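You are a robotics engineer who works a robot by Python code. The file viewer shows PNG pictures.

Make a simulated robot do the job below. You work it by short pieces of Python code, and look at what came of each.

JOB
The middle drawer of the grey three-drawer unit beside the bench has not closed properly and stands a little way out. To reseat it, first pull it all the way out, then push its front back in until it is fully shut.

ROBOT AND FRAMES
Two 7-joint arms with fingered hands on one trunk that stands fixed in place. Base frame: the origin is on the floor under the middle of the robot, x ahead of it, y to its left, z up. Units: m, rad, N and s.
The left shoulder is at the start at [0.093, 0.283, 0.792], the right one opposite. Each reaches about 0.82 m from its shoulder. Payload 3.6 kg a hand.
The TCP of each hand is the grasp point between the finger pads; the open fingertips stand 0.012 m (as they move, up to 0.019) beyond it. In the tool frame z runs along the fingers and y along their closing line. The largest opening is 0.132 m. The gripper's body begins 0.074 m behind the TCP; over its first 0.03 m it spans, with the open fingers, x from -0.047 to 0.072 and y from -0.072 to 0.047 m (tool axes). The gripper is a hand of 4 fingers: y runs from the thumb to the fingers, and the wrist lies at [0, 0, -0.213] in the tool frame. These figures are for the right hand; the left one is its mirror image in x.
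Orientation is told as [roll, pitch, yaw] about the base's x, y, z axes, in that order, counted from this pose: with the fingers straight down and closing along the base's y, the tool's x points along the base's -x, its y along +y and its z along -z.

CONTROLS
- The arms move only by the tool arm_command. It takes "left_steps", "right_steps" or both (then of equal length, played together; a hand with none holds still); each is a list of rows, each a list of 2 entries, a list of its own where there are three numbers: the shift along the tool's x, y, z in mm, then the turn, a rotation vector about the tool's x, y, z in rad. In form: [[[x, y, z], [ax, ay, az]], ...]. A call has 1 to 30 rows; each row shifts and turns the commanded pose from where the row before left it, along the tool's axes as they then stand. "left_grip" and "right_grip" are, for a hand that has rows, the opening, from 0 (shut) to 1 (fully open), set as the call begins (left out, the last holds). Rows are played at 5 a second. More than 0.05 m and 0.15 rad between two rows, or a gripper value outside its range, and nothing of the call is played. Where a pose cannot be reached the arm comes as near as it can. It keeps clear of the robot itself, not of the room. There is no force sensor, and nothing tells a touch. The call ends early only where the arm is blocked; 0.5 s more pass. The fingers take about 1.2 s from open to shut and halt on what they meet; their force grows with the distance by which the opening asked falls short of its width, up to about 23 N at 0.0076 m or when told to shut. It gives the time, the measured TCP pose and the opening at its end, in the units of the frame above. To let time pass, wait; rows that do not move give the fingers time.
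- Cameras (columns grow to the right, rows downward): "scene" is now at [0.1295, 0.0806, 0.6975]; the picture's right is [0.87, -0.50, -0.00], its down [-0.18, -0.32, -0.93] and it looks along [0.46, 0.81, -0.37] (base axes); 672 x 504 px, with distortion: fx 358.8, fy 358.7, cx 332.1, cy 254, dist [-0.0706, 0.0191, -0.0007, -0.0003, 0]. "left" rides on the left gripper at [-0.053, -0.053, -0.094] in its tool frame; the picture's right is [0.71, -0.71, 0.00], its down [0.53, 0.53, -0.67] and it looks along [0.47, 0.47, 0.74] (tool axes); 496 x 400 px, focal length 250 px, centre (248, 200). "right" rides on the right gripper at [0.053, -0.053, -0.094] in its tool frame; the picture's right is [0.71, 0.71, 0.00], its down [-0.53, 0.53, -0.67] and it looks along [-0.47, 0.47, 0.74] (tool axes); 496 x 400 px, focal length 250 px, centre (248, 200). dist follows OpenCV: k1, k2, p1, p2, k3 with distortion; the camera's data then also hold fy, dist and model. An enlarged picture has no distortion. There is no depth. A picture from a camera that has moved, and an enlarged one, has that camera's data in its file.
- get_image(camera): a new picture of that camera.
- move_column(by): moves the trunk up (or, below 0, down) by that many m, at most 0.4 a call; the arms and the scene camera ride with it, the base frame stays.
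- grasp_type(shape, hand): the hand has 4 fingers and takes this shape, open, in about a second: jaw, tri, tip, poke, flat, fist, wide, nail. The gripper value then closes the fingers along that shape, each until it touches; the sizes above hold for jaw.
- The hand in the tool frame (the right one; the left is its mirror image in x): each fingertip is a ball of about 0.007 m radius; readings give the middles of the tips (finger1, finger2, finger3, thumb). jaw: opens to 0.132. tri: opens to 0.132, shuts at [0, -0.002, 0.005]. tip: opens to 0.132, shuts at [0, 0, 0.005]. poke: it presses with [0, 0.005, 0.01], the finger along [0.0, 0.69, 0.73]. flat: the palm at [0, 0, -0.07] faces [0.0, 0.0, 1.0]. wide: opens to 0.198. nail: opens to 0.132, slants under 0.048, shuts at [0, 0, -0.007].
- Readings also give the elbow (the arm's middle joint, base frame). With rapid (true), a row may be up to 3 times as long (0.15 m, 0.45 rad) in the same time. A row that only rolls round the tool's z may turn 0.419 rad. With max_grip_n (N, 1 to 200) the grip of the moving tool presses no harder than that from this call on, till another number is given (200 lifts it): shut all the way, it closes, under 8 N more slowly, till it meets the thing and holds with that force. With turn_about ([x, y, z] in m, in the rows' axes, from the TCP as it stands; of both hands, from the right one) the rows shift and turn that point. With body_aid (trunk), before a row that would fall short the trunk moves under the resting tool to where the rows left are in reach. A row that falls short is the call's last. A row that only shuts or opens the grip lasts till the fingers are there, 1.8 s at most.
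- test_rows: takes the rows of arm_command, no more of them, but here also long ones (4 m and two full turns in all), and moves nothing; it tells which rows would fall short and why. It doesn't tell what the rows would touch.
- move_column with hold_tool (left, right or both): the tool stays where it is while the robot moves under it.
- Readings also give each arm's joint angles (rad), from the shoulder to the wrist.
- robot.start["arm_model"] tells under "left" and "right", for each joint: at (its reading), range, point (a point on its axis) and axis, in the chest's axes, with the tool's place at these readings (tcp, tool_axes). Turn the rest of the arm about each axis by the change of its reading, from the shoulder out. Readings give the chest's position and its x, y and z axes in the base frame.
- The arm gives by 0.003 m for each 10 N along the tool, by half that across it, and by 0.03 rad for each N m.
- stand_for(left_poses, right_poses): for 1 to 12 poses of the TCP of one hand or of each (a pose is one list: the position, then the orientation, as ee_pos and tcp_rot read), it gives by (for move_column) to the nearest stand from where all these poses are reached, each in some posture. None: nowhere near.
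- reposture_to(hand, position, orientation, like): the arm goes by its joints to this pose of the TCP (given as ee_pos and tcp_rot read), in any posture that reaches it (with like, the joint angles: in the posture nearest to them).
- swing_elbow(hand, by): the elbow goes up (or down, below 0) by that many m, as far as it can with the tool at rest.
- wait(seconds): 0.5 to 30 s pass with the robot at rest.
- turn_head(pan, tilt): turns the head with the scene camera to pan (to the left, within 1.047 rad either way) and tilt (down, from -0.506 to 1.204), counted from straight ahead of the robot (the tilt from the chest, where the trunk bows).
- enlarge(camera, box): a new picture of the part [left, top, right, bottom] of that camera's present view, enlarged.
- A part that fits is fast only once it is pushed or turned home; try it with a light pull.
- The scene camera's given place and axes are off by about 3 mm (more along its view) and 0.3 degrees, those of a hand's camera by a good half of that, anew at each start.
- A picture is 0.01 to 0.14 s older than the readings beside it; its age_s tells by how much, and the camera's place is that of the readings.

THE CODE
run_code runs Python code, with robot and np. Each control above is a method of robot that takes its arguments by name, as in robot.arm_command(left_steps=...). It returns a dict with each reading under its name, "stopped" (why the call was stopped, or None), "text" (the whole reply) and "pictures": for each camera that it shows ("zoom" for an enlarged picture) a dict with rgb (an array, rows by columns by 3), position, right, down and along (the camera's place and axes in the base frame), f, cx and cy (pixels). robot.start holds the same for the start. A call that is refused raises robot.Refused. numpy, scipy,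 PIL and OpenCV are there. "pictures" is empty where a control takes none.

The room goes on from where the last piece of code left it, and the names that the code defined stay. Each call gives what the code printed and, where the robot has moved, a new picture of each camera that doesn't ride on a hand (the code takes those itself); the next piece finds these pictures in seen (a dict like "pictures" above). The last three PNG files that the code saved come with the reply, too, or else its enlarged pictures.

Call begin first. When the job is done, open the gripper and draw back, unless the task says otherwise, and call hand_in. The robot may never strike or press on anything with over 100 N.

Request:
begin()

```text
The code runs in /workdir/runs/start0.
t: 0.0
left_ee_pos: [0.3111, 0.4034, 0.638]
left_tcp_rot: [-0.001, 0.002, 0.0]
left_grip_width: 0.1319
left_shape: jaw
left_fingertips: [[-0.0731, 0.0004, 0.0052], [-0.0005, 0.0734, 0.0054], [0.0727, -0.0003, 0.0049], [0.0, -0.0736, 0.0051]]
left_joint angles: [-0.016, 1.477, 0.675, 2.464, -1.388, 1.824, -0.707]
left_elbow: [0.1093, 0.5962, 0.7731]
right_ee_pos: [0.4109, 0.0791, 0.6711]
right_tcp_rot: [0.0, 0.001, 0.0]
right_grip_width: 0.1317
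right_shape: jaw
right_fingertips: [[0.0719, -0.0003, 0.0054], [0.0004, 0.0716, 0.0058], [-0.0723, -0.0001, 0.0048], [0.0, -0.0731, 0.0048]]
right_joint angles: [1.953, 0.262, -1.051, 1.58, 1.569, -1.81, 0.154]
right_elbow: [0.4241, -0.2005, 0.8197]
trunk travel left (down, up): [-0.075, 0.601]
chest position: [0.0741, 0.0006, 0.7972]
chest axes: [[0.9353, 0.0, -0.3538], [0.0, 1.0, -0.0001], [0.3538, 0.0001, 0.9353]]
head pan, tilt: [1.051, 0.377]
at 0 s; pictures: scene
```

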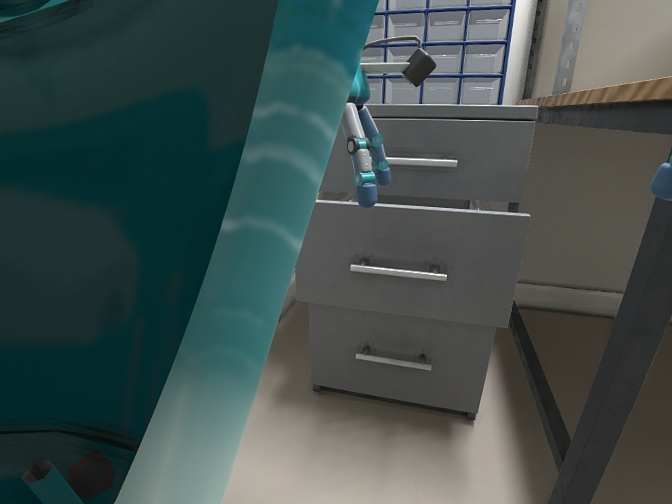

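```python
import json
from PIL import Image
s=robot.start
for k,v in s.items():
    if k not in('pictures','text'): print(k,v)
p=s['pictures']['scene']
print({k:v for k,v in p.items() if k!='rgb'})
for c in ['left','right']:
    r=robot.get_image(camera=c)
    q=r['pictures'][c]
    print({k:v for k,v in q.items() if k!='rgb'})
    Image.fromarray(q['rgb']).save(c+'.png')
r=robot.enlarge(camera='scene',box=[270,80,570,440])
Image.fromarray(r['pictures']['zoom']['rgb']).save('z.png')
print({k:v for k,v in r['pictures']['zoom'].items() if k!='rgb'})
```

```text
stopped None
t 0.0
left_ee_pos [0.3111, 0.4034, 0.638]
left_tcp_rot [-0.001, 0.002, 0.0]
left_grip_width 0.1319
left_shape jaw
left_fingertips [[-0.0731, 0.0004, 0.0052], [-0.0005, 0.0734, 0.0054], [0.0727, -0.0003, 0.0049], [0.0, -0.0736, 0.0051]]
left_joint angles [-0.016, 1.477, 0.675, 2.464, -1.388, 1.824, -0.707]
left_elbow [0.1093, 0.5962, 0.7731]
right_ee_pos [0.4109, 0.0791, 0.6711]
right_tcp_rot [0.0, 0.001, 0.0]
right_grip_width 0.1317
right_shape jaw
right_fingertips [[0.0719, -0.0003, 0.0054], [0.0004, 0.0716, 0.0058], [-0.0723, -0.0001, 0.0048], [0.0, -0.0731, 0.0048]]
right_joint angles [1.953, 0.262, -1.051, 1.58, 1.569, -1.81, 0.154]
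right_elbow [0.4241, -0.2005, 0.8197]
trunk travel left (down, up) [-0.075, 0.601]
chest position [0.0741, 0.0006, 0.7972]
chest axes [[0.9353, 0.0, -0.3538], [0.0, 1.0, -0.0001], [0.3538, 0.0001, 0.9353]]
head pan, tilt [1.051, 0.377]
arm_model {'left': {'at': [-0.01536, 1.47742, 0.67614, 2.46388, -1.38841, 1.82404, -0.70616], 'range': [[-1.15192, 2.96706], [-0.40143, 2.56563], [-2.56563, 2.56563], [0.03491, 2.51327], [-2.86234, 2.86234], [-2.00713, 2.00713], [-3.00197, 3.00197]], 'point': [[0.0187, 0.2145, 0.0012], [0.0184, 0.2826, 0.0012], [0.0178, 0.3757, -0.0075], [0.0395, 0.595, -0.01], [0.1033, 0.5467, 0.0443], [0.201, 0.4024, 0.1337], [0.2204, 0.4024, 0.0822]], 'axis': [[0.0003, -0.9553, -0.2956], [0.9999, 0.0046, -0.0137], [0.0058, -0.9956, 0.0932], [0.6154, -0.0699, -0.7851], [-0.4988, 0.7367, -0.4565], [0.7118, 0.6487, 0.2692], [-0.3537, 0.0, 0.9354]], 'slides': [False, False, False, False, False, False, False], 'tcp': [0.2763, 0.4024, -0.0654], 'tool_axes': [[-0.9354, 0.0002, -0.3537], [0.0002, 1.0, 0.0001], [0.3537, 0.0, -0.9354]]}, 'right': {'at': [1.95285, 0.2625, -1.05139, 1.57882, 1.56818, -1.81008, 0.15324], 'range': [[-1.15192, 2.96706], [-0.40143, 2.56563], [-2.56563, 2.56563], [0.03491, 2.51327], [-2.86234, 2.86234], [-2.00713, 2.00713], [-3.00197, 3.00197]], 'point': [[0.0187, -0.2146, 0.0012], [0.0373, -0.2745, 0.0276], [0.1241, -0.2609, 0.0599], [0.3202, -0.201, 0.1405], [0.3267, -0.108, 0.1662], [0.283, 0.08, 0.1993], [0.3025, 0.08, 0.1479]], 'axis': [[-0.0003, -0.9554, 0.2955], [0.3737, -0.2741, -0.8861], [0.9269, 0.1458, 0.3458], [-0.3073, -0.2339, 0.9224], [-0.2229, 0.9601, 0.1692], [0.9243, 0.153, 0.3496], [0.3537, 0.0, -0.9353]], 'slides': [False, False, False, False, False, False, False], 'tcp': [0.3583, 0.08, 0.0002], 'tool_axes': [[-0.9353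, -0.0004, -0.3537], [-0.0004, 1.0, -0.0001], [0.3537, 0.0, -0.9353]]}}
{'position': array([0.1295, 0.0806, 0.6975]), 'right': array([ 0.8674, -0.4976, -0.0009]), 'down': array([-0.1843, -0.3196, -0.9295]), 'along': array([ 0.4622,  0.8064, -0.3689]), 'f': 358.8, 'cx': 332.1, 'cy': 254.0, 'fy': 358.7, 'dist': array([-0.0706,  0.0191, -0.0007, -0.0003,  0.    ]), 'model': 'radial', 'age_s': 0.041}
{'position': array([0.3636, 0.3504, 0.7303]), 'right': array([-0.7078, -0.7064,  0.0012]), 'down': array([-0.5248,  0.5268,  0.6688]), 'along': array([-0.473 ,  0.4726, -0.7435]), 'f': 249.5, 'cx': 248.0, 'cy': 200.0, 'age_s': 0.045}
{'position': array([0.3568, 0.0253, 0.7625]), 'right': array([-7.082e-01,  7.060e-01,  5.000e-04]), 'down': array([0.5257, 0.5269, 0.668 ]), 'along': array([ 0.4714,  0.4733, -0.7442]), 'f': 249.5, 'cx': 248.0, 'cy': 200.0, 'age_s': 0.037}
{'position': array([0.1295, 0.0806, 0.6975]), 'right': array([ 0.8674, -0.4976, -0.0009]), 'down': array([-0.1843, -0.3196, -0.9295]), 'along': array([ 0.4622,  0.8064, -0.3689]), 'f': 482.1, 'cx': 211.1, 'cy': 243.6, 'age_s': 0.041}
at 0 s; pictures: left.png, right.png, z.png
```

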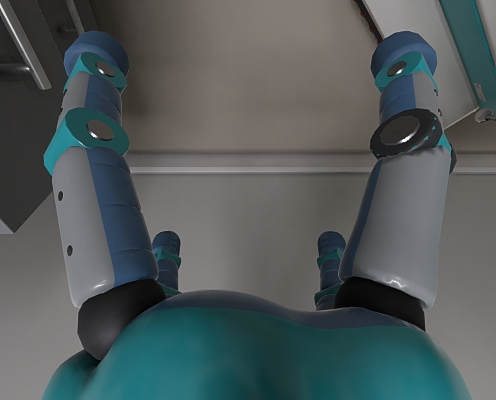

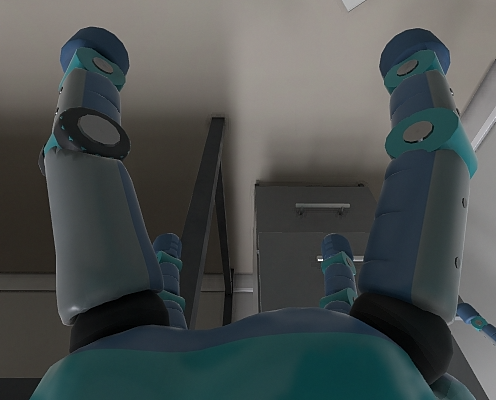

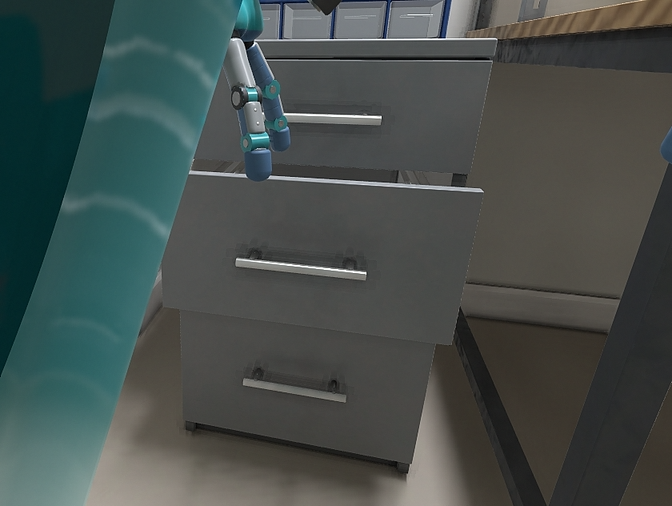

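```python
import cv2
from scipy.spatial.transform import Rotation as R
def ray(p,u,v):
    if 'dist' in p and p.get('dist') is not None:
        K=np.array([[p['f'],0,p['cx']],[0,p.get('fy',p['f']),p['cy']],[0,0,1]])
        x,y=cv2.undistortPoints(np.array([[[u,v]]],float),K,np.array(p['dist']))[0,0]
    else:
        x,y=(u-p['cx'])/p['f'],(v-p['cy'])/p['f']
    d=x*np.array(p['right'])+y*np.array(p['down'])+np.array(p['along'])
    return np.array(p['position']),d/np.linalg.norm(d)
def onplane(p,u,v,n,c):
    o,d=ray(p,u,v); n=np.array(n,float)
    return o+d*(c-o@n)/(d@n)
def tri(*rs):
    A=np.zeros((3,3));b=np.zeros(3)
    for o,d in rs:
        M=np.eye(3)-np.outer(d,d);A+=M;b+=M@o
    x=np.linalg.solve(A,b)
    return x,[float(np.linalg.norm(np.cross(x-o,d))) for o,d in rs]
def proj(p,X):
    X=np.array(X,float)-p['position']
    c=np.array([X@p['right'],X@p['down'],X@p['along']])
    if 'dist' in p:
        K=np.array([[p['f'],0,p['cx']],[0,p.get('fy',p['f']),p['cy']],[0,0,1]])
        return cv2.projectPoints(c[None],np.zeros(3),np.zeros(3),K,np.array(p['dist']))[0][0,0]
    return np.array([p['cx']+p['f']*c[0]/c[2],p['cy']+p['f']*c[1]/c[2]])
np.set_printoptions(precision=4,suppress=True)
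S0=robot.start['pictures']['scene']
for uv in [(317,391),(472,419)]:
    print(onplane(S0,*uv,[0,0,1],0))
def zoom(cam,box,name):
    r=robot.enlarge(camera=cam,box=box); z=r['pictures']['zoom']; Image.fromarray(z['rgb']).save(name); print({k:v for k,v in z.items() if k!='rgb'}); return z
Z1=zoom('scene',[330,235,470,305],'z1.png')
Z2=zoom('right',[240,160,400,290],'z2.png')
Z3=zoom('left',[0,0,120,120],'z3.png')
```

```text
[0.4689 0.7554 0.    ]
[0.7529 0.4746 0.    ]
{'position': array([0.1295, 0.0806, 0.6975]), 'right': array([ 0.8674, -0.4976, -0.0009]), 'down': array([-0.1843, -0.3196, -0.9295]), 'along': array([ 0.4622,  0.8064, -0.3689]), 'f': 1701.8, 'cx': 9.9, 'cy': 175.6, 'age_s': 0.041}
{'position': array([0.3568, 0.0253, 0.7625]), 'right': array([-0.7082,  0.706 ,  0.0005]), 'down': array([0.5257, 0.5269, 0.668 ]), 'along': array([ 0.4714,  0.4733, -0.7442]), 'f': 767.8, 'cx': 26.5, 'cy': 123.1, 'age_s': 0.037}
{'position': array([0.3636, 0.3504, 0.7303]), 'right': array([-0.7078, -0.7064,  0.0012]), 'down': array([-0.5248,  0.5268,  0.6688]), 'along': array([-0.473 ,  0.4726, -0.7435]), 'f': 831.8, 'cx': 826.7, 'cy': 666.7, 'age_s': 0.045}
at 0 s; pictures: z1.png, z2.png, z3.png
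```

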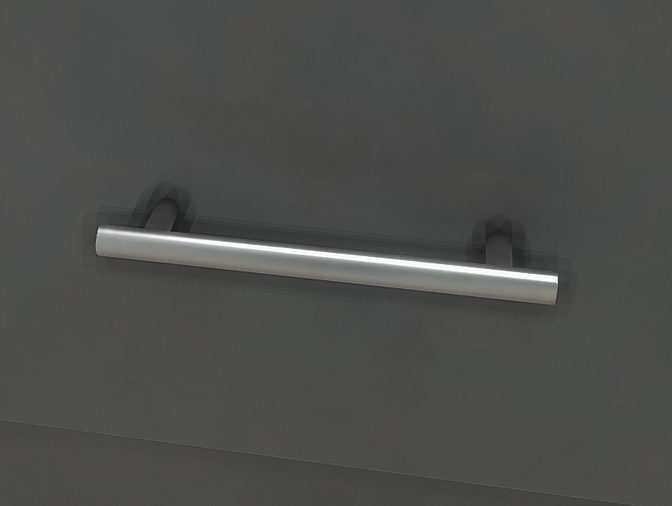

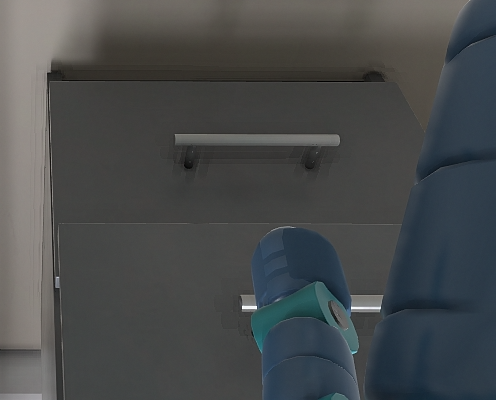

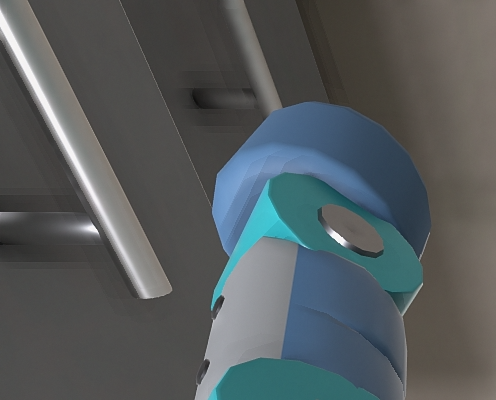

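```python
hr,e=tri(ray(Z1,557,290),ray(Z2,241,303));print(hr,e)
hl,e=tri(ray(Z1,97,241),ray(Z3,154,293));print(hl,e)
print(hr-hl,np.linalg.norm(hr-hl))
# lower handle
print(tri(ray(S0,431,368),ray(Z2,175,140)),tri(ray(S0,356,356),ray(Z2,339,140)))
# lower right corner middle front
print(tri(ray(S0,508,327),ray(Z2,59,224)))
print(tri(ray(S0,477,414),ray(Z2,50,81)))
Z4=zoom('scene',[420,90,560,230],'z4.png')
Z5=zoom('scene',[400,280,560,430],'z5.png')
```

```text
[0.5781 0.4667 0.4333] [0.0020634120350787963, 0.002063412035078759]
[0.4578 0.5822 0.4323] [0.002026238380293432, 0.0020262383802933832]
[ 0.1203 -0.1155  0.001 ] 0.16676337637898433
(array([0.6353, 0.5244, 0.1744]), [0.0015439297904114256, 0.0015439297904114517]) (array([0.5122, 0.6398, 0.1793]), [0.0020853582577171144, 0.002085358257716906])
(array([0.6958, 0.4051, 0.3264]), [0.0003831667499649791, 0.00038316674996492035])
(array([0.7552, 0.4662, 0.0231]), [0.00035918399746002523, 0.00035918399746005873])
{'position': array([0.1295, 0.0806, 0.6975]), 'right': array([ 0.8674, -0.4976, -0.0009]), 'down': array([-0.1843, -0.3196, -0.9295]), 'along': array([ 0.4622,  0.8064, -0.3689]), 'f': 1240.5, 'cx': -226.5, 'cy': 588.8, 'age_s': 0.041}
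{'position': array([0.1295, 0.0806, 0.6975]), 'right': array([ 0.8674, -0.4976, -0.0009]), 'down': array([-0.1843, -0.3196, -0.9295]), 'along': array([ 0.4622,  0.8064, -0.3689]), 'f': 1150.2, 'cx': -154.4, 'cy': -83.8, 'age_s': 0.041}
at 0 s; pictures: z4.png, z5.png
```

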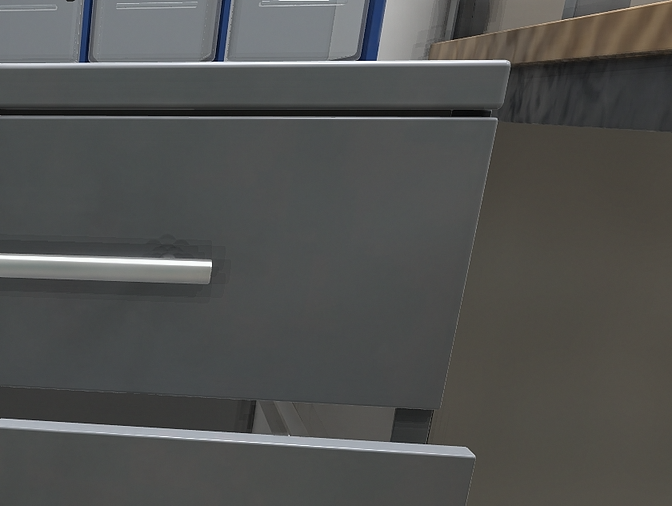

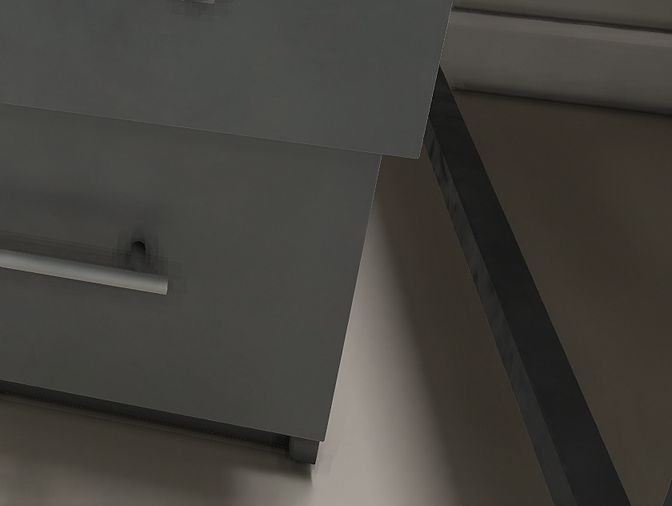

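```python
def save(p,name): Image.fromarray(p['rgb']).save(name)
def pic(c,name=None):
    p=robot.get_image(camera=c)['pictures'][c]
    if name: save(p,name)
    return p
robot.turn_head(pan=0.6,tilt=1.0); A=pic('scene','a.png')
robot.turn_head(pan=0.0,tilt=0.3); B=pic('scene','b.png')
r=robot.turn_head(pan=0.7,tilt=0.3); print(r['text'])
```

```text
t: 4.3
left_ee_pos: [0.3111, 0.4031, 0.6383]
left_tcp_rot: [-0.001, 0.002, 0.0]
left_grip_width: 0.1319
left_shape: jaw
left_fingertips: [[-0.0731, 0.0004, 0.0052], [-0.0005, 0.0734, 0.0054], [0.0727, -0.0003, 0.0049], [0.0, -0.0736, 0.0051]]
left_joint angles: [-0.014, 1.478, 0.675, 2.464, -1.386, 1.824, -0.705]
left_elbow: [0.1082, 0.5949, 0.7765]
right_ee_pos: [0.411, 0.0789, 0.6714]
right_tcp_rot: [0.0, 0.001, 0.0]
right_grip_width: 0.1317
right_shape: jaw
right_fingertips: [[0.0719, -0.0003, 0.0054], [0.0004, 0.0716, 0.0058], [-0.0723, -0.0001, 0.0048], [0.0, -0.0731, 0.0048]]
right_joint angles: [1.953, 0.264, -1.051, 1.578, 1.569, -1.812, 0.154]
right_elbow: [0.4241, -0.2005, 0.8197]
trunk travel left (down, up): [-0.075, 0.601]
chest position: [0.0741, 0.0006, 0.7972]
chest axes: [[0.9353, 0.0, -0.3538], [0.0, 1.0, -0.0001], [0.3538, 0.0001, 0.9353]]
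head pan, tilt: [0.7, 0.401]
cut short: leg 1
at 4 s; pictures: scene, a.png, b.png
```

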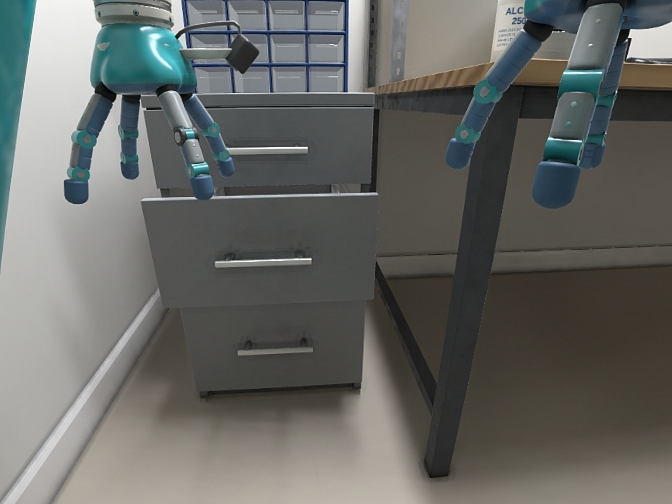

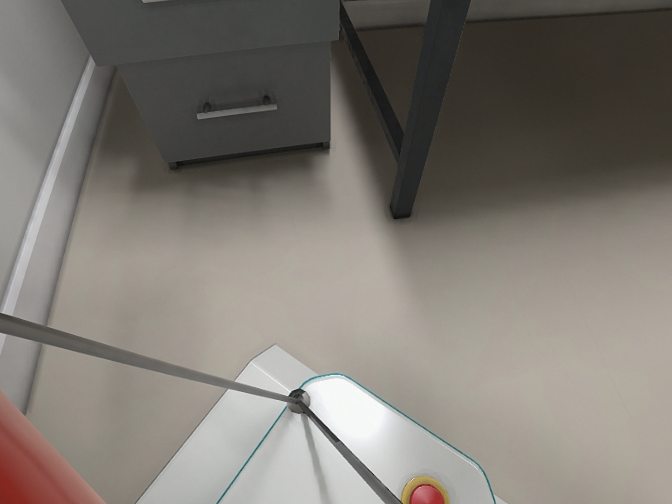

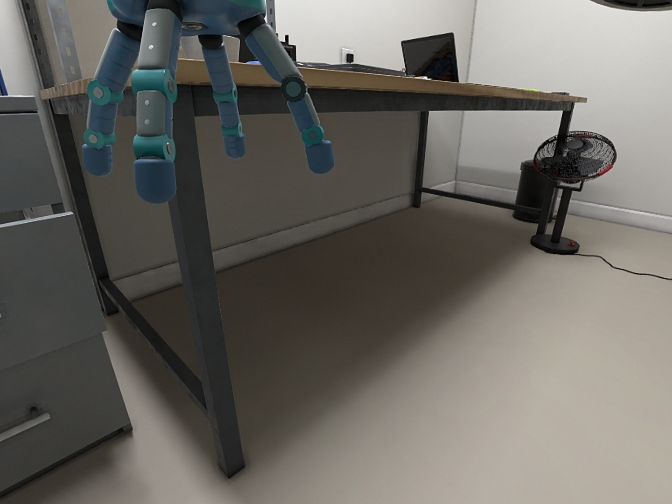

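```python
C=seen['scene']
for p in (A,B,C): print({k:v for k,v in p.items() if k!='rgb'})
print('wall floor', [onplane(C,*uv,[0,0,1],0) for uv in [(48,503),(110,400),(165,315)]])
print('wall floor A', [onplane(A,*uv,[0,0,1],0) for uv in [(28,415),(70,250),(112,80)]])
print('leg',onplane(C,437,477,[0,0,1],0),onplane(A,401,218,[0,0,1],0))
print('feet',onplane(C,203,398,[0,0,1],0),onplane(C,358,389,[0,0,1],0))
print('back leg',onplane(B,110,315,[0,0,1],0))
for z in (0.1,0.2,0.3): print('base corner',z,onplane(A,275,345,[0,0,1],z),onplane(A,340,374,[0,0,1],z),onplane(A,299,401,[0,0,1],z))
Z6=zoom('scene',[130,80,400,320],'z6.png')
robot.turn_head(pan=1.04,tilt=1.0); D=pic('scene','d.png')
robot.turn_head(pan=0.0,tilt=1.2); E=pic('scene','e.png')
r=robot.turn_head(pan=0.75,tilt=0.5); print(r['text'])
```

```text
{'position': array([0.1407, 0.0394, 0.6452]), 'right': array([ 0.5646, -0.8254, -0.0005]), 'down': array([-0.6951, -0.4751, -0.5396]), 'along': array([ 0.4451,  0.305 , -0.8419]), 'f': 358.8, 'cx': 332.1, 'cy': 254.0, 'fy': 358.7, 'dist': array([-0.0706,  0.0191, -0.0007, -0.0003,  0.    ]), 'model': 'radial', 'age_s': 0.029}
{'position': array([0.1758, 0.0002, 0.6952]), 'right': array([ 0.0014, -1.    ,  0.0001]), 'down': array([-0.3918, -0.0006, -0.9201]), 'along': array([ 0.9201,  0.0013, -0.3918]), 'f': 358.8, 'cx': 332.1, 'cy': 254.0, 'fy': 358.7, 'dist': array([-0.0706,  0.0191, -0.0007, -0.0003,  0.    ]), 'model': 'radial', 'age_s': 0.03}
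{'position': array([0.1541, 0.0597, 0.6952]), 'right': array([ 0.6436, -0.7653, -0.0006]), 'down': array([-0.3   , -0.2515, -0.9202]), 'along': array([ 0.7041,  0.5924, -0.3915]), 'f': 358.8, 'cx': 332.1, 'cy': 254.0, 'fy': 358.7, 'dist': array([-0.0706,  0.0191, -0.0007, -0.0003,  0.    ]), 'model': 'radial', 'age_s': 0.035}
wall floor [array([0.1159, 0.7417, 0.    ]), array([0.3009, 0.9309, 0.    ]), array([0.5928, 1.2104, 0.    ])]
wall floor A [array([-0.0883,  0.5201,  0.    ]), array([0.1609, 0.7607, 0.    ]), array([0.6335, 1.2504, 0.    ])]
leg [0.6533 0.2009 0.    ] [0.6517 0.1981 0.    ]
feet [0.4661 0.7565 0.    ] [0.7511 0.4729 0.    ]
back leg [1.2452 0.8013 0.    ]
base corner 0.1 [0.2393 0.2152 0.1   ] [0.2595 0.1067 0.1   ] [0.1938 0.1339 0.1   ]
base corner 0.2 [0.2212 0.1829 0.2   ] [0.2377 0.0943 0.2   ] [0.184  0.1166 0.2   ]
base corner 0.3 [0.2031 0.1507 0.3   ] [0.2159 0.082  0.3   ] [0.1743 0.0993 0.3   ]
{'position': array([0.1541, 0.0597, 0.6952]), 'right': array([ 0.6436, -0.7653, -0.0006]), 'down': array([-0.3   , -0.2515, -0.9202]), 'along': array([ 0.7041,  0.5924, -0.3915]), 'f': 732.1, 'cx': 478.8, 'cy': 367.3, 'age_s': 0.035}
t: 8.8
left_ee_pos: [0.3111, 0.4031, 0.6383]
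left_tcp_rot: [-0.001, 0.002, 0.0]
left_grip_width: 0.1319
left_shape: jaw
left_fingertips: [[-0.0731, 0.0004, 0.0052], [-0.0005, 0.0734, 0.0054], [0.0727, -0.0003, 0.0049], [0.0, -0.0736, 0.0051]]
left_joint angles: [-0.014, 1.478, 0.675, 2.464, -1.386, 1.824, -0.705]
left_elbow: [0.1082, 0.5949, 0.7765]
right_ee_pos: [0.411, 0.0789, 0.6714]
right_tcp_rot: [0.0, 0.001, 0.0]
right_grip_width: 0.1317
right_shape: jaw
right_fingertips: [[0.0719, -0.0003, 0.0054], [0.0004, 0.0716, 0.0058], [-0.0723, -0.0001, 0.0048], [0.0, -0.0731, 0.0048]]
right_joint angles: [1.953, 0.264, -1.051, 1.578, 1.569, -1.812, 0.154]
right_elbow: [0.4241, -0.2005, 0.8197]
trunk travel left (down, up): [-0.075, 0.601]
chest position: [0.0741, 0.0006, 0.7972]
chest axes: [[0.9353, 0.0, -0.3538], [0.0, 1.0, -0.0001], [0.3538, 0.0001, 0.9353]]
head pan, tilt: [0.749, 0.497]
at 9 s; pictures: scene, z6.png, d.png, e.png
```

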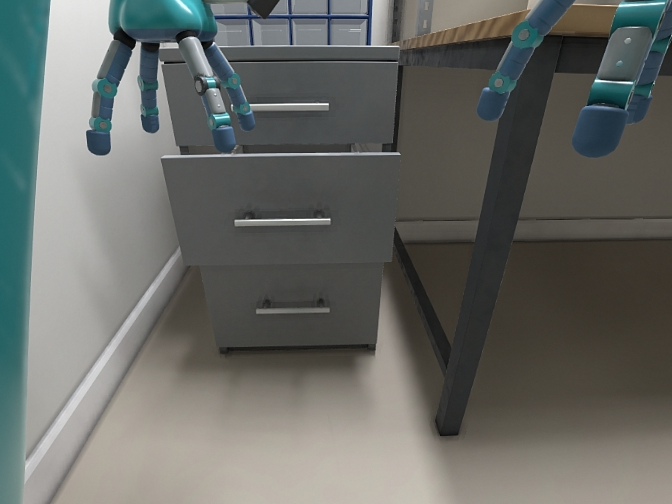

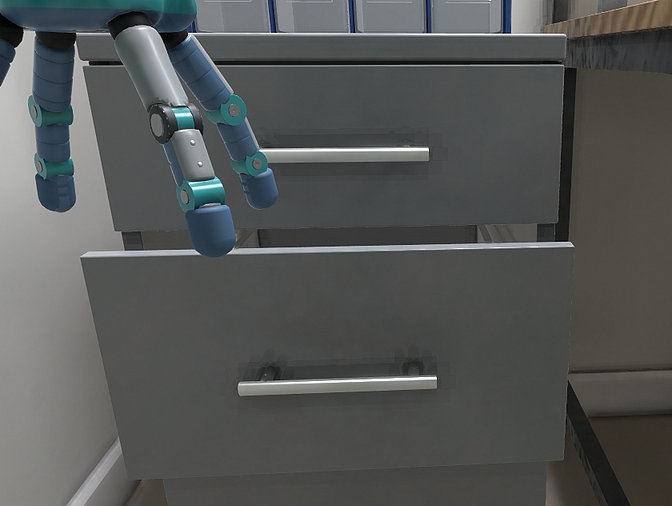

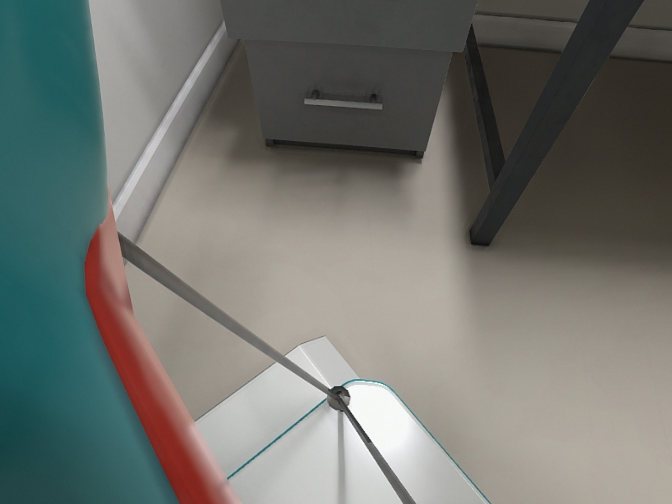

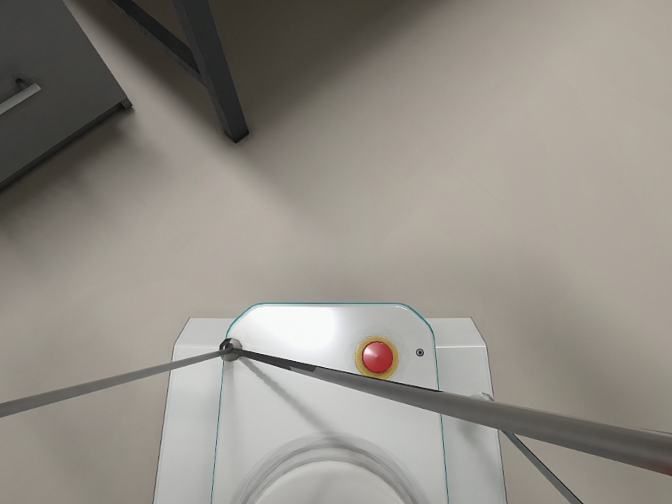

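```python
F=seen['scene']
U=np.array([1,1,0])/2**.5; W=np.array([-1,1,0])/2**.5; Zh=np.array([0,0,1.])
def uwz(x): return np.array([x@U,x@W,x[2]])
def P(u,w,z): return u*U+w*W+z*Zh
print('ball',tri(ray(A,299,401),ray(D,339,398),ray(E,230,348)))
print('hl',tri(ray(Z1,97,241),ray(Z3,154,293),ray(Z6,238,389)))
print('hr',tri(ray(Z1,557,290),ray(Z2,241,303),ray(Z6,437,382)))
print(uwz(hl),uwz(hr))
for nm,uv in dict(tl=(81,257),tr=(574,247),bl=(127,479),br=(564,460)).items():
    print(nm,uwz(onplane(Z6,*uv,U,0.778)))
for nm,uv in dict(tl=(83,66),tr=(563,65),bl=(114,231),br=(558,223),top=(566,35)).items():
    print(nm,uwz(onplane(Z6,*uv,U,0.863)))
print('top handle',uwz(onplane(Z6,429,154,U,0.824)))
# direction from horizontal edges
for z,(a,b) in [(0.326,((127,479),(564,460))),(0.54,((81,257),(574,247))),(0.433,((238,389),(437,382)))]:
    d=onplane(Z6,*a,Zh,z)-onplane(Z6,*b,Zh,z); print(np.degrees(np.arctan2(d[1],d[0]))-90,np.linalg.norm(d))
R0=np.diag([-1.,1,-1])
def Rof(rpy): return R.from_euler('xyz',rpy).as_matrix()@R0
def rpyof(M): return R.from_matrix(M@R0.T).as_euler('xyz')
def Rtool(pdeg,yawdeg=0,rolldeg=0):
    M=R.from_rotvec(-W*np.radians(90-pdeg)).as_matrix()@R0
    return R.from_rotvec(Zh*np.radians(yawdeg)).as_matrix()@M@R.from_rotvec([0,0,np.radians(rolldeg)]).as_matrix()
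print(Rtool(40))
def rows_between(p0,M0,p1,M1,ds=0.02,da=0.08,n=None):
    rv=R.from_matrix(M0.T@M1).as_rotvec()
    if n is None: n=max(1,int(np.ceil(np.linalg.norm(p1-p0)/ds)),int(np.ceil(np.linalg.norm(rv)/da)))
    rows=[];M=M0
    for i in range(n):
        rows.append([list(map(float,M.T@(p1-p0)/n*1000)),list(map(float,rv/n))])
        M=M@R.from_rotvec(rv/n).as_matrix()
    return rows
last=r
p0=np.array(last['left_ee_pos']);M0=Rof(last['left_tcp_rot'])
print(uwz(p0))
for pd in (30,45):
    M1=Rtool(pd)
    a=P(0.62,0.005,0.52);b=P(0.745,0.005,0.428);c=P(0.38,0.005,0.428)
    rows=rows_between(p0,M0,a,M1,n=8)+rows_between(a,M1,b,M1,n=4)+rows_between(b,M1,c,M1,n=12)
    t=robot.test_rows(left_steps=rows);print(pd,t['text'])
    print(robot.stand_for(left_poses=[list(map(float,np.r_[x,rpyof(M1)])) for x in (a,b,c)])['text'])
```

```text
ball (array([0.1806, 0.11  , 0.2387]), [0.00032376657587470953, 0.0011836470736833072, 0.0014978165154373461])
hl (array([0.4571, 0.5819, 0.4331]), [0.001501090445958698, 0.0025926059054871605, 0.0011535857442939088])
hr (array([0.5781, 0.4658, 0.433 ]), [0.0013724203734555704, 0.002800492244237181, 0.00154256672236998])
[0.7354 0.088  0.4323] [ 0.7388 -0.0788  0.4333]
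tl [0.778  0.2136 0.5404]
tr [ 0.778  -0.2052  0.5398]
bl [0.778  0.2157 0.3244]
br [ 0.778  -0.2061  0.3237]
tl [0.863  0.2154 0.6873]
tr [ 0.863  -0.2052  0.6875]
bl [0.863  0.2167 0.5436]
br [ 0.863  -0.2067  0.5432]
top [ 0.863  -0.2068  0.7124]
top handle [ 0.824  -0.0805  0.6151]
44.85289316712121 0.4197416222492878
44.702001459243064 0.4192546009110973
44.91294482737709 0.1701187023255732
[[-0.8214 -0.1786  0.5417]
 [ 0.1786  0.8214  0.5417]
 [-0.5417  0.5417 -0.6428]]
[0.505  0.0651 0.6383]
30 left hand would fall short: row 3, 4, 5, 6, 7, 8, 15, 16, 17, 18, 19, 20, 21, 22, 23, 24 (row 3: joint 1, 4 at its end (1 is at the shoulder); short by 0.02 m and 0.122 rad; another posture of the arm reaches the last pose; with body_aid the robot looks for a place from which the rows are in reach)
left fingertips at the last pose, as now bent (base frame): [[0.322, 0.257, 0.469], [0.249, 0.33, 0.469], [0.213, 0.293, 0.38], [0.286, 0.22, 0.38]]
by: 0.0
45 left hand would fall short: row 12, 15, 16, 17, 18, 19, 20, 21, 22, 23, 24 (row 12: joint 1, 2 at its end (1 is at the shoulder); short by 0.019 m and 0.0 rad; the last pose is in reach with the trunk moved by 0.05 m; with body_aid the robot looks for a place from which the rows are in reach)
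left fingertips at the last pose, as now bent (base frame): [[0.329, 0.264, 0.461], [0.256, 0.337, 0.461], [0.205, 0.285, 0.388], [0.278, 0.212, 0.388]]
by: 0.1
at 9 s; pictures: scene
```

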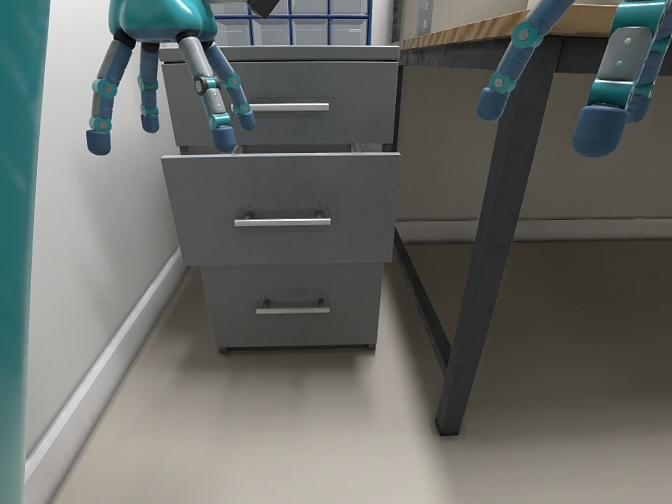

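```python
from scipy.optimize import least_squares
AM=robot.start['arm_model']
def fk(q,side='left',chest=None):
    m=AM[side]; Rm=np.eye(3); t=np.zeros(3); pts=[]
    for i in range(7):
        a=np.array(m['axis'][i]);a/=np.linalg.norm(a);p=np.array(m['point'][i])
        pts.append(Rm@p+t)
        Ri=R.from_rotvec(a*(q[i]-m['at'][i])).as_matrix()
        t=t+Rm@(p-Ri@p); Rm=Rm@Ri
    tcp=Rm@np.array(m['tcp'])+t; T=Rm@np.array(m['tool_axes']).T
    cp,cR=chest
    return cp+cR@tcp, cR@T, [cp+cR@x for x in pts]
def chest_of(r): return np.array(r['chest position']),np.array(r['chest axes']).T
CH=chest_of(last)
x,T,pts=fk(last['left_joint angles'],'left',CH);print(x,T,np.array(pts))
lo,hi=np.array(AM['left']['range']).T
def ik(p,M,q0,chest,reg=0.01):
    def f(q):
        x,T,_=fk(q,'left',chest)
        return np.r_[(x-p)*10,R.from_matrix(M.T@T).as_rotvec()*2,reg*(q-q0)]
    s=least_squares(f,np.clip(q0,lo+.03,hi-.03),bounds=(lo+.02,hi-.02),max_nfev=60)
    return s.x,np.linalg.norm(s.fun[:6])
rng=np.random.default_rng(0)
import time
for dz in (0,0.1):
  ch=(CH[0]+[0,0,dz],CH[1])
  for pd in (45,):
    for u in (0.745,0.56,0.40):
        sols=[]
        for k in range(14):
            q,e=ik(P(u,0.005,0.43),Rtool(pd),rng.uniform(lo,hi),ch,reg=0.001)
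            if e<0.01: sols.append(q)
        print(dz,pd,u)
        for q in sorted(sols,key=lambda q:q[0]): print('   ',np.round(q,2),np.round(uwz(fk(q,'left',ch)[2][3]),3))
```

```text
[0.3091 0.4026 0.6383] [[-1.      0.0005 -0.0017]
 [ 0.0004  1.     -0.0012]
 [ 0.0017 -0.0012 -1.    ]] [[0.092  0.2151 0.7917]
 [0.0918 0.2832 0.7918]
 [0.0882 0.3763 0.7839]
 [0.1077 0.5956 0.7739]
 [0.1866 0.5472 0.8021]
 [0.3095 0.4028 0.8512]
 [0.3093 0.4027 0.7961]]
0 45 0.745
    [ 0.41  1.12 -0.38  1.86  0.22 -1.29  2.31] [0.505 0.274 0.641]
    [ 0.55  0.02  0.65  1.87  2.84  1.24 -2.11] [0.33  0.077 0.487]
    [ 0.56  1.3  -0.67  1.87 -2.84  1.24 -0.61] [0.535 0.266 0.692]
    [ 0.56  1.3  -0.67  1.87 -2.84  1.24 -0.61] [0.535 0.266 0.692]
    [ 0.59  1.32 -0.71  1.87  0.31 -1.23  2.56] [0.539 0.264 0.698]
    [ 0.78 -0.2   1.    1.88  2.76  1.12 -2.45] [ 0.314 -0.008  0.51 ]
    [ 1.1   1.47 -1.43  1.89  0.37 -1.12  2.89] [0.571 0.224 0.768]
    [ 1.25  1.48 -1.62  1.89 -2.77  1.1  -0.18] [0.576 0.212 0.782]
    [ 1.64 -0.2   2.14  1.88  2.82  0.79  2.82] [ 0.372 -0.156  0.672]
    [ 1.79  1.35 -2.36  1.88  0.38 -0.98 -2.98] [0.589 0.145 0.834]
0 45 0.56
    [ 0.01  0.07  0.01  2.35  2.66  1.43 -1.6 ] [0.224 0.208 0.49 ]
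    [ 0.02 -0.16  0.13  2.35 -0.52 -1.31  1.32] [0.179 0.156 0.491]
    [ 0.02 -0.18  0.14  2.35 -0.53 -1.29  1.3 ] [0.175 0.15  0.492]
    [ 0.06  0.55 -0.25  2.35 -0.33 -1.64  2.01] [0.341 0.281 0.524]
    [ 0.72  1.27 -1.18  2.38  0.1  -1.75  2.98] [0.544 0.241 0.682]
    [ 1.22  1.3  -1.77  2.39  0.21 -1.7  -2.98] [0.579 0.18  0.737]
    [ 1.59  1.19 -2.22  2.38 -2.84  1.63  0.43] [0.592 0.113 0.778]
0 45 0.4
    [-0.38  0.01 -0.57  2.47  2.15  1.39 -1.31] [0.118 0.261 0.544]
    [-0.35  0.05 -0.58  2.47 -0.98 -1.43  1.86] [0.13  0.266 0.54 ]
    [-0.3   0.12 -0.61  2.47 -0.97 -1.51  1.91] [0.154 0.274 0.533]
    [ 0.07  0.55 -0.91  2.49 -0.76 -1.99  2.32] [0.325 0.278 0.519]
    [ 0.07  0.55 -0.91  2.49 -0.76 -1.99  2.32] [0.325 0.278 0.519]
    [ 0.07  0.55 -0.91  2.49 -0.76 -1.99  2.32] [0.325 0.278 0.519]
    [ 1.62  0.43 -2.34  2.49 -2.38  1.99  1.18] [ 0.501 -0.08   0.695]
    [ 1.62  0.43 -2.34  2.49 -2.38  1.99  1.18] [ 0.501 -0.08   0.695]
    [ 1.62  0.43 -2.34  2.49 -2.38  1.99  1.18] [ 0.501 -0.08   0.695]
0.1 45 0.745
    [ 0.42  0.13  0.46  1.58  2.84  0.96 -1.81] [0.332 0.128 0.583]
    [ 0.42  0.13  0.46  1.58  2.84  0.96 -1.81] [0.332 0.128 0.583]
    [ 0.51 -0.02  0.67  1.58  2.8   0.91 -2.03] [0.315 0.082 0.584]
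    [ 0.63 -0.14  0.9   1.59 -0.36 -0.84  0.88] [0.307 0.034 0.593]
    [ 0.76 -0.22  1.11  1.59 -0.35 -0.79  0.69] [ 0.306 -0.003  0.607]
    [ 0.93 -0.27  1.38  1.6   2.81  0.73 -2.7 ] [ 0.313 -0.044  0.63 ]
    [ 0.98  1.24 -1.44  1.6   0.21 -1.03  2.98] [0.564 0.196 0.796]
    [ 0.98  1.24 -1.44  1.6   0.21 -1.03  2.98] [0.564 0.196 0.796]
    [ 0.98  1.24 -1.44  1.6   0.21 -1.03  2.98] [0.564 0.196 0.796]
    [ 1.49  1.14 -2.23  1.59  0.28 -0.93 -2.84] [0.588 0.113 0.849]
    [ 1.61  1.04 -2.46  1.58 -2.84  0.89  0.47] [0.588 0.077 0.861]
    [ 1.61  1.04 -2.46  1.58 -2.84  0.89  0.47] [0.588 0.077 0.861]
0.1 45 0.56
    [-0.03 -0.16  0.14  2.03 -0.58 -0.99  1.51] [0.17  0.168 0.595]
    [-0.02 -0.2   0.17  2.03 -0.58 -0.96  1.46] [0.163 0.156 0.596]
    [-0.02 -0.22  0.19  2.03  2.57  0.95 -1.7 ] [0.16  0.151 0.597]
    [-0.01 -0.24  0.21  2.03  2.57  0.93 -1.73] [0.157 0.145 0.598]
    [-0.   -0.28  0.24  2.03 -0.57 -0.91  1.37] [0.151 0.135 0.6  ]
    [ 0.   -0.31  0.26  2.03 -0.57 -0.9   1.34] [0.149 0.129 0.601]
    [ 0.04  0.52 -0.35  2.03 -0.44 -1.36  2.2 ] [0.326 0.279 0.62 ]
    [ 0.2   0.81 -0.65  2.04  2.84  1.49 -0.6 ] [0.415 0.284 0.659]
    [ 0.48  1.03 -1.05  2.05 -0.14 -1.57  2.88] [0.493 0.252 0.706]
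    [ 1.52  0.88 -2.4   2.04 -2.84  1.49  0.69] [0.572 0.042 0.817]
    [ 1.61  0.77 -2.55  2.04 -2.78  1.44  0.83] [0.563 0.004 0.826]
0.1 45 0.4
    [-0.52 -0.38 -0.26  2.12  2.1   0.77 -1.35] [0.039 0.179 0.677]
    [-0.48 -0.27 -0.32  2.12 -1.04 -0.88  1.88] [0.058 0.205 0.665]
    [-0.3   0.13 -0.54  2.13 -0.95 -1.28  2.17] [0.16  0.276 0.632]
    [-0.21  0.27 -0.64  2.14  2.25  1.42 -0.86] [0.207 0.288 0.624]
    [-0.04  0.47 -0.82  2.15 -0.78 -1.63  2.47] [0.283 0.29  0.62 ]
    [ 1.24  0.57 -2.2   2.15 -2.77  1.99  0.79] [0.508 0.016 0.71 ]
    [ 1.37  0.46 -2.33  2.15 -2.63  1.91  0.96] [ 0.497 -0.03   0.727]
    [ 1.44  0.38 -2.42  2.14 -2.54  1.84  1.07] [ 0.484 -0.059  0.738]
at 9 s; pictures: none, as the robot has not moved
```

```python
qc=np.array(last['left_joint angles'])
for roll,q7 in ((0,2.2),(180,-0.9)):
  for tgt in (P(0.52,0.04,0.58),):
    M=Rtool(45,0,roll)
    q,e=ik(tgt,M,np.array([0.2,0.6,-0.2,2.2,-0.3,-1.2,q7]),CH);print(roll,q,e)
    for s_ in np.linspace(0,1,11):
        x,T,pts=fk(qc+(q-qc)*s_,'left',CH)
        print('  ',round(s_,1),'tcp',np.round(uwz(x),3),'wrist',np.round(uwz(pts[5]),3),'elbow',np.round(uwz(pts[3]),3))
```

```text
0 [ 0.4475 -0.0913  0.0307  2.4933 -0.9697 -1.9871  1.0912] 0.7836227963791524
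   0.0 tcp [0.503 0.066 0.638] wrist [0.504 0.066 0.851] elbow [0.497 0.345 0.774]
   0.1 tcp [ 0.475 -0.02   0.641] wrist [0.511 0.077 0.827] elbow [0.486 0.347 0.725]
   0.2 tcp [ 0.46  -0.09   0.689] wrist [0.515 0.082 0.801] elbow [0.472 0.341 0.677]
   0.3 tcp [ 0.469 -0.127  0.761] wrist [0.514 0.081 0.774] elbow [0.456 0.326 0.631]
   0.4 tcp [ 0.504 -0.123  0.832] wrist [0.509 0.073 0.749] elbow [0.436 0.303 0.589]
   0.5 tcp [ 0.556 -0.086  0.873] wrist [0.5   0.059 0.728] elbow [0.415 0.273 0.552]
   0.6 tcp [ 0.611 -0.033  0.868] wrist [0.488 0.04  0.71 ] elbow [0.391 0.238 0.522]
   0.7 tcp [0.651 0.014 0.815] wrist [0.472 0.017 0.699] elbow [0.365 0.198 0.499]
   0.8 tcp [0.659 0.038 0.728] wrist [ 0.454 -0.008  0.694] elbow [0.337 0.155 0.485]
   0.9 tcp [0.625 0.031 0.632] wrist [ 0.433 -0.033  0.696] elbow [0.307 0.111 0.48 ]
   1.0 tcp [ 0.551 -0.002  0.556] wrist [ 0.41  -0.058  0.706] elbow [0.275 0.068 0.483]
180 [ 0.4484 -0.0918  0.0317  2.4933 -0.9696 -1.9871 -2.0517] 0.7827617010284139
   0.0 tcp [0.503 0.066 0.638] wrist [0.504 0.066 0.851] elbow [0.497 0.345 0.774]
   0.1 tcp [ 0.475 -0.02   0.641] wrist [0.511 0.077 0.827] elbow [0.486 0.347 0.725]
   0.2 tcp [ 0.46  -0.09   0.689] wrist [0.515 0.083 0.801] elbow [0.472 0.341 0.677]
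   0.3 tcp [ 0.469 -0.127  0.762] wrist [0.514 0.081 0.774] elbow [0.456 0.326 0.631]
   0.4 tcp [ 0.504 -0.123  0.832] wrist [0.509 0.073 0.749] elbow [0.437 0.303 0.589]
   0.5 tcp [ 0.556 -0.086  0.873] wrist [0.5   0.059 0.728] elbow [0.415 0.273 0.552]
   0.6 tcp [ 0.611 -0.033  0.868] wrist [0.488 0.04  0.711] elbow [0.391 0.237 0.522]
   0.7 tcp [0.651 0.015 0.815] wrist [0.472 0.017 0.699] elbow [0.365 0.197 0.499]
   0.8 tcp [0.659 0.038 0.728] wrist [ 0.454 -0.008  0.694] elbow [0.337 0.155 0.485]
   0.9 tcp [0.625 0.031 0.633] wrist [ 0.433 -0.033  0.697] elbow [0.307 0.111 0.48 ]
   1.0 tcp [ 0.551 -0.002  0.557] wrist [ 0.41  -0.058  0.706] elbow [0.275 0.068 0.483]
at 9 s; pictures: none, as the robot has not moved
```

```python
def pose(r,side='left'): return np.array(r[side+'_ee_pos']),Rof(r[side+'_tcp_rot'])
def rep(r,side='left'):
    p,M=pose(r,side)
    print('t',r['t'],'stop',r['stopped'],side,'uwz',uwz(p),'z-axis',uwz(M[:,2]),'grip',r[side+'_grip_width'],'\n q',r[side+'_joint angles'],'elbow',uwz(np.array(r[side+'_elbow'])),'chest',r['chest position'])
    extra=[l for l in r['text'].split('\n') if not any(l.startswith(k) for k in ('t:','left_','right_','trunk travel','chest ','head pan'))]
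    if extra: print(' ',extra)
p,M=pose(last,'right')
rows=rows_between(p,M,p+np.array([-0.02,-0.16,0]),M,ds=0.025)
print(robot.test_rows(right_steps=rows)['text'])
last=robot.arm_command(right_steps=rows,left_steps=[[[0,0,0],[0,0,0]]]*len(rows),left_grip=0.4)
rep(last,'right');rep(last);print(last['left_fingertips'])
CH=chest_of(last);qc=np.array(last['left_joint angles'])
for pd,tgt in ((45,P(0.62,0.03,0.50)),(35,P(0.64,0.03,0.56))):
    M=Rtool(pd,0,180)
    q,e=ik(tgt,M,np.array([0.2,0.7,-0.2,2.2,-0.2,-1.3,-0.9]),CH);print(roll,q,e)
    for s_ in np.linspace(0,1,11):
        x,T,pts=fk(qc+(q-qc)*s_,'left',CH)
        print('  ',round(s_,1),'tcp',np.round(uwz(x),3),'wrist',np.round(uwz(pts[5]),3),'elbow',np.round(uwz(pts[3]),3))
```

```text
every row is in reach
right fingertips at the last pose, as now bent (base frame): [[0.318, -0.08, 0.666], [0.39, -0.008, 0.666], [0.462, -0.08, 0.666], [0.39, -0.153, 0.666]]
t 11.2 stop None right uwz [ 0.2199 -0.3319  0.6692] z-axis [-0.0007  0.0007 -1.    ] grip 0.1317 
 q [1.868, 0.782, -1.054, 2.129, 1.749, -1.733, 0.204] elbow [ 0.0392 -0.5498  0.8331] chest [0.0741, 0.0006, 0.7969]
  ["left joints allow a turn about the tool's z of: [2.269, -3.665]", "right joints allow a turn about the tool's z of: [2.793, -3.142]"]
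t 11.2 stop None left uwz [0.503  0.0648 0.6373] z-axis [-0.0021  0.0007 -1.    ] grip 0.0534 
 q [-0.014, 1.477, 0.682, 2.466, -1.382, 1.829, -0.703] elbow [0.4962 0.3478 0.7736] chest [0.0741, 0.0006, 0.7969]
  ["left joints allow a turn about the tool's z of: [2.269, -3.665]", "right joints allow a turn about the tool's z of: [2.793, -3.142]"]
[[-0.0333, -0.0006, 0.0046], [-0.0006, 0.0333, 0.0048], [0.0332, -0.0003, 0.005], [0.0, -0.0331, 0.0049]]
180 [ 0.125   0.8599 -0.0502  2.4208  0.0548 -1.7256 -1.0629] 4.7291048178052434e-05
   0.0 tcp [0.503 0.067 0.639] wrist [0.503 0.066 0.852] elbow [0.497 0.345 0.774]
   0.1 tcp [ 0.457 -0.003  0.638] wrist [0.509 0.069 0.832] elbow [0.493 0.347 0.753]
   0.2 tcp [ 0.426 -0.064  0.671] wrist [0.514 0.07  0.81 ] elbow [0.488 0.348 0.733]
   0.3 tcp [ 0.424 -0.11   0.723] wrist [0.516 0.07  0.789] elbow [0.482 0.347 0.712]
   0.4 tcp [ 0.456 -0.136  0.773] wrist [0.516 0.069 0.767] elbow [0.476 0.345 0.692]
   0.5 tcp [ 0.516 -0.14   0.801] wrist [0.514 0.066 0.745] elbow [0.469 0.342 0.673]
   0.6 tcp [ 0.586 -0.126  0.791] wrist [0.509 0.061 0.724] elbow [0.461 0.338 0.653]
   0.7 tcp [ 0.646 -0.097  0.742] wrist [0.502 0.055 0.704] elbow [0.452 0.332 0.634]
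   0.8 tcp [ 0.676 -0.059  0.664] wrist [0.493 0.048 0.685] elbow [0.443 0.325 0.616]
   0.9 tcp [ 0.667 -0.016  0.576] wrist [0.482 0.04  0.667] elbow [0.434 0.317 0.599]
   1.0 tcp [0.62 0.03 0.5 ] wrist [0.469 0.03  0.651] elbow [0.423 0.308 0.582]
180 [ 0.1641  0.9067 -0.004   2.4905 -0.0333 -1.7763 -1.0985] 5.115833653771224e-05
   0.0 tcp [0.503 0.067 0.639] wrist [0.503 0.066 0.852] elbow [0.497 0.345 0.774]
   0.1 tcp [ 0.458 -0.005  0.64 ] wrist [0.507 0.068 0.834] elbow [0.494 0.346 0.755]
   0.2 tcp [ 0.425 -0.067  0.675] wrist [0.509 0.069 0.815] elbow [0.49  0.347 0.735]
   0.3 tcp [ 0.42  -0.113  0.73 ] wrist [0.51  0.068 0.796] elbow [0.485 0.346 0.716]
   0.4 tcp [ 0.447 -0.137  0.785] wrist [0.509 0.066 0.778] elbow [0.48  0.343 0.698]
   0.5 tcp [ 0.502 -0.14   0.821] wrist [0.506 0.063 0.76 ] elbow [0.475 0.34  0.679]
   0.6 tcp [ 0.571 -0.125  0.823] wrist [0.501 0.059 0.742] elbow [0.469 0.335 0.661]
   0.7 tcp [ 0.633 -0.096  0.786] wrist [0.495 0.053 0.725] elbow [0.462 0.329 0.643]
   0.8 tcp [ 0.671 -0.059  0.718] wrist [0.486 0.046 0.71 ] elbow [0.455 0.322 0.626]
   0.9 tcp [ 0.674 -0.016  0.636] wrist [0.477 0.039 0.695] elbow [0.448 0.313 0.609]
   1.0 tcp [0.64 0.03 0.56] wrist [0.466 0.03  0.682] elbow [0.44  0.304 0.593]
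at 11 s; pictures: scene
```

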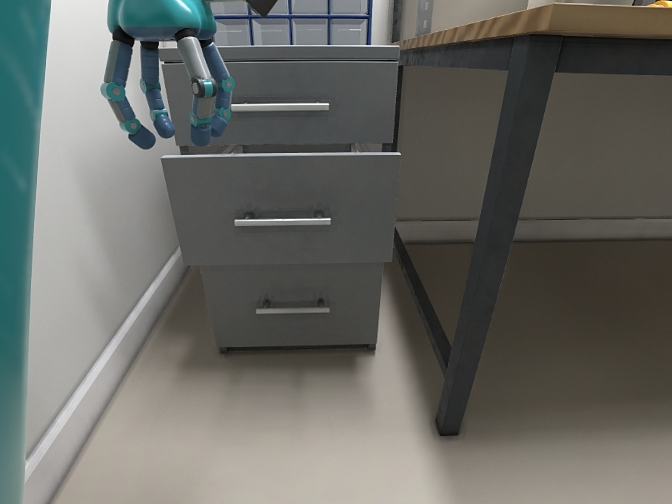

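```python
M=Rtool(45,0,180)
qg,e=ik(P(0.61,0.03,0.50),M,np.array([0.2,0.7,-0.2,2.2,-0.2,-1.3,-0.9]),CH)
for s_ in (0.33,0.68,1.0):
    q=qc+(qg-qc)*s_
    x,T,pts=fk(q,'left',CH)
    try:
        last=robot.reposture_to(hand='left',position=list(map(float,x)),orientation=list(map(float,rpyof(T))),like=list(map(float,q)))
    except robot.Refused as ex:
        print('refused',ex);break
    print('want',np.round(q,2));rep(last)
    if last['stopped'] or np.abs(np.array(last['left_joint angles'])-q).max()>0.5: break
L=pic('left','left.png')
```

```text
want [ 0.03  1.27  0.43  2.46 -0.92  0.65 -0.82]
t 13.7 stop None left uwz [ 0.4268 -0.1202  0.7387] z-axis [-0.4065 -0.8922 -0.1971] grip 0.0534 
 q [-0.147, 1.456, 0.469, 2.449, -0.607, 0.492, -1.14] elbow [0.4844 0.3574 0.7713] chest [0.0729, 0.0002, 0.8012]
refused it found no way there; nothing moved
at 14 s; pictures: scene, left.png
```

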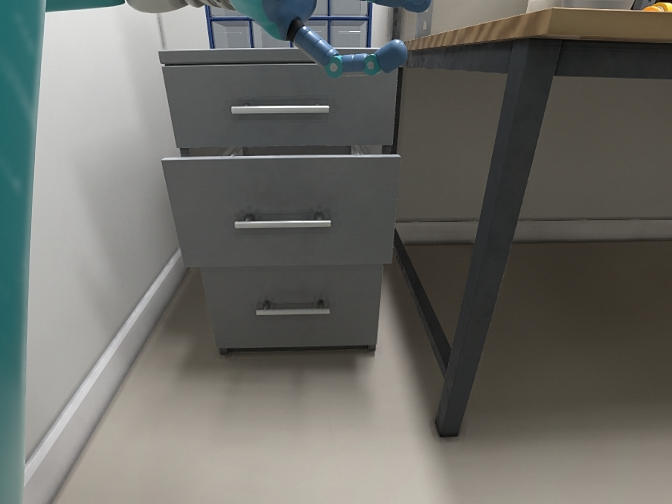

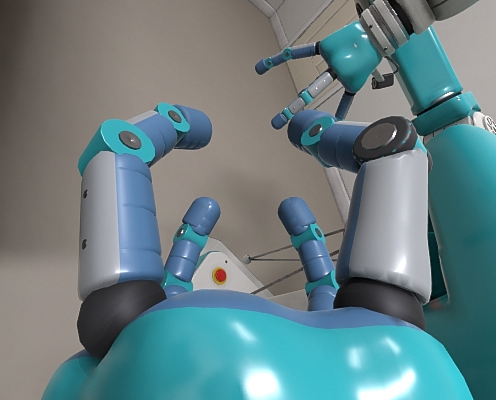

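```python
CH=chest_of(last);qc=np.array(last['left_joint angles'])
def rows_joint(qa,qb,n,r):
    ch=chest_of(r); rows=[]
    p,M=pose(r)
    x0,T0,_=fk(qa,'left',ch); off=p-x0
    for i in range(1,n+1):
        x,T,pts=fk(qa+(qb-qa)*i/n,'left',ch); x=x+off
        rows+=rows_between(p,M,x,T,n=1); p,M=x,T
        if i%3==0: print('  tcp',np.round(uwz(x),3),'wrist',np.round(uwz(pts[5]),3),'elbow',np.round(uwz(pts[3]),3))
    return rows
print(qg)
rows=rows_joint(qc,qg,24,last)
print(max(np.linalg.norm(r_[0]) for r_ in rows),max(np.linalg.norm(r_[1]) for r_ in rows))
print(robot.test_rows(left_steps=rows)['text'])
print('bench corner',uwz(onplane(seen['scene'],553,9,U,0.575)))
```

```text
[ 0.1175  0.8475 -0.0675  2.448   0.0313 -1.7471 -1.0578]
  tcp [ 0.476 -0.137  0.763] wrist [0.512 0.074 0.764] elbow [0.476 0.361 0.746]
  tcp [ 0.534 -0.136  0.772] wrist [0.51  0.075 0.746] elbow [0.469 0.36  0.721]
  tcp [ 0.59  -0.121  0.76 ] wrist [0.506 0.073 0.729] elbow [0.462 0.358 0.697]
  tcp [ 0.636 -0.095  0.727] wrist [0.5   0.069 0.712] elbow [0.454 0.352 0.673]
  tcp [ 0.664 -0.064  0.677] wrist [0.493 0.062 0.695] elbow [0.446 0.344 0.649]
  tcp [ 0.669 -0.031  0.618] wrist [0.483 0.054 0.681] elbow [0.438 0.334 0.626]
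  tcp [ 0.65  -0.     0.558] wrist [0.472 0.043 0.667] elbow [0.429 0.322 0.604]
  tcp [0.611 0.028 0.506] wrist [0.459 0.03  0.656] elbow [0.419 0.307 0.584]
23.782312613860768 0.11856388944790679
every row is in reach
left fingertips at the last pose, as now bent (base frame): [[0.386, 0.46, 0.486], [0.419, 0.427, 0.486], [0.442, 0.45, 0.519], [0.409, 0.483, 0.519]]
bench corner [ 0.575  -0.3073  0.7439]
at 14 s; pictures: scene
```

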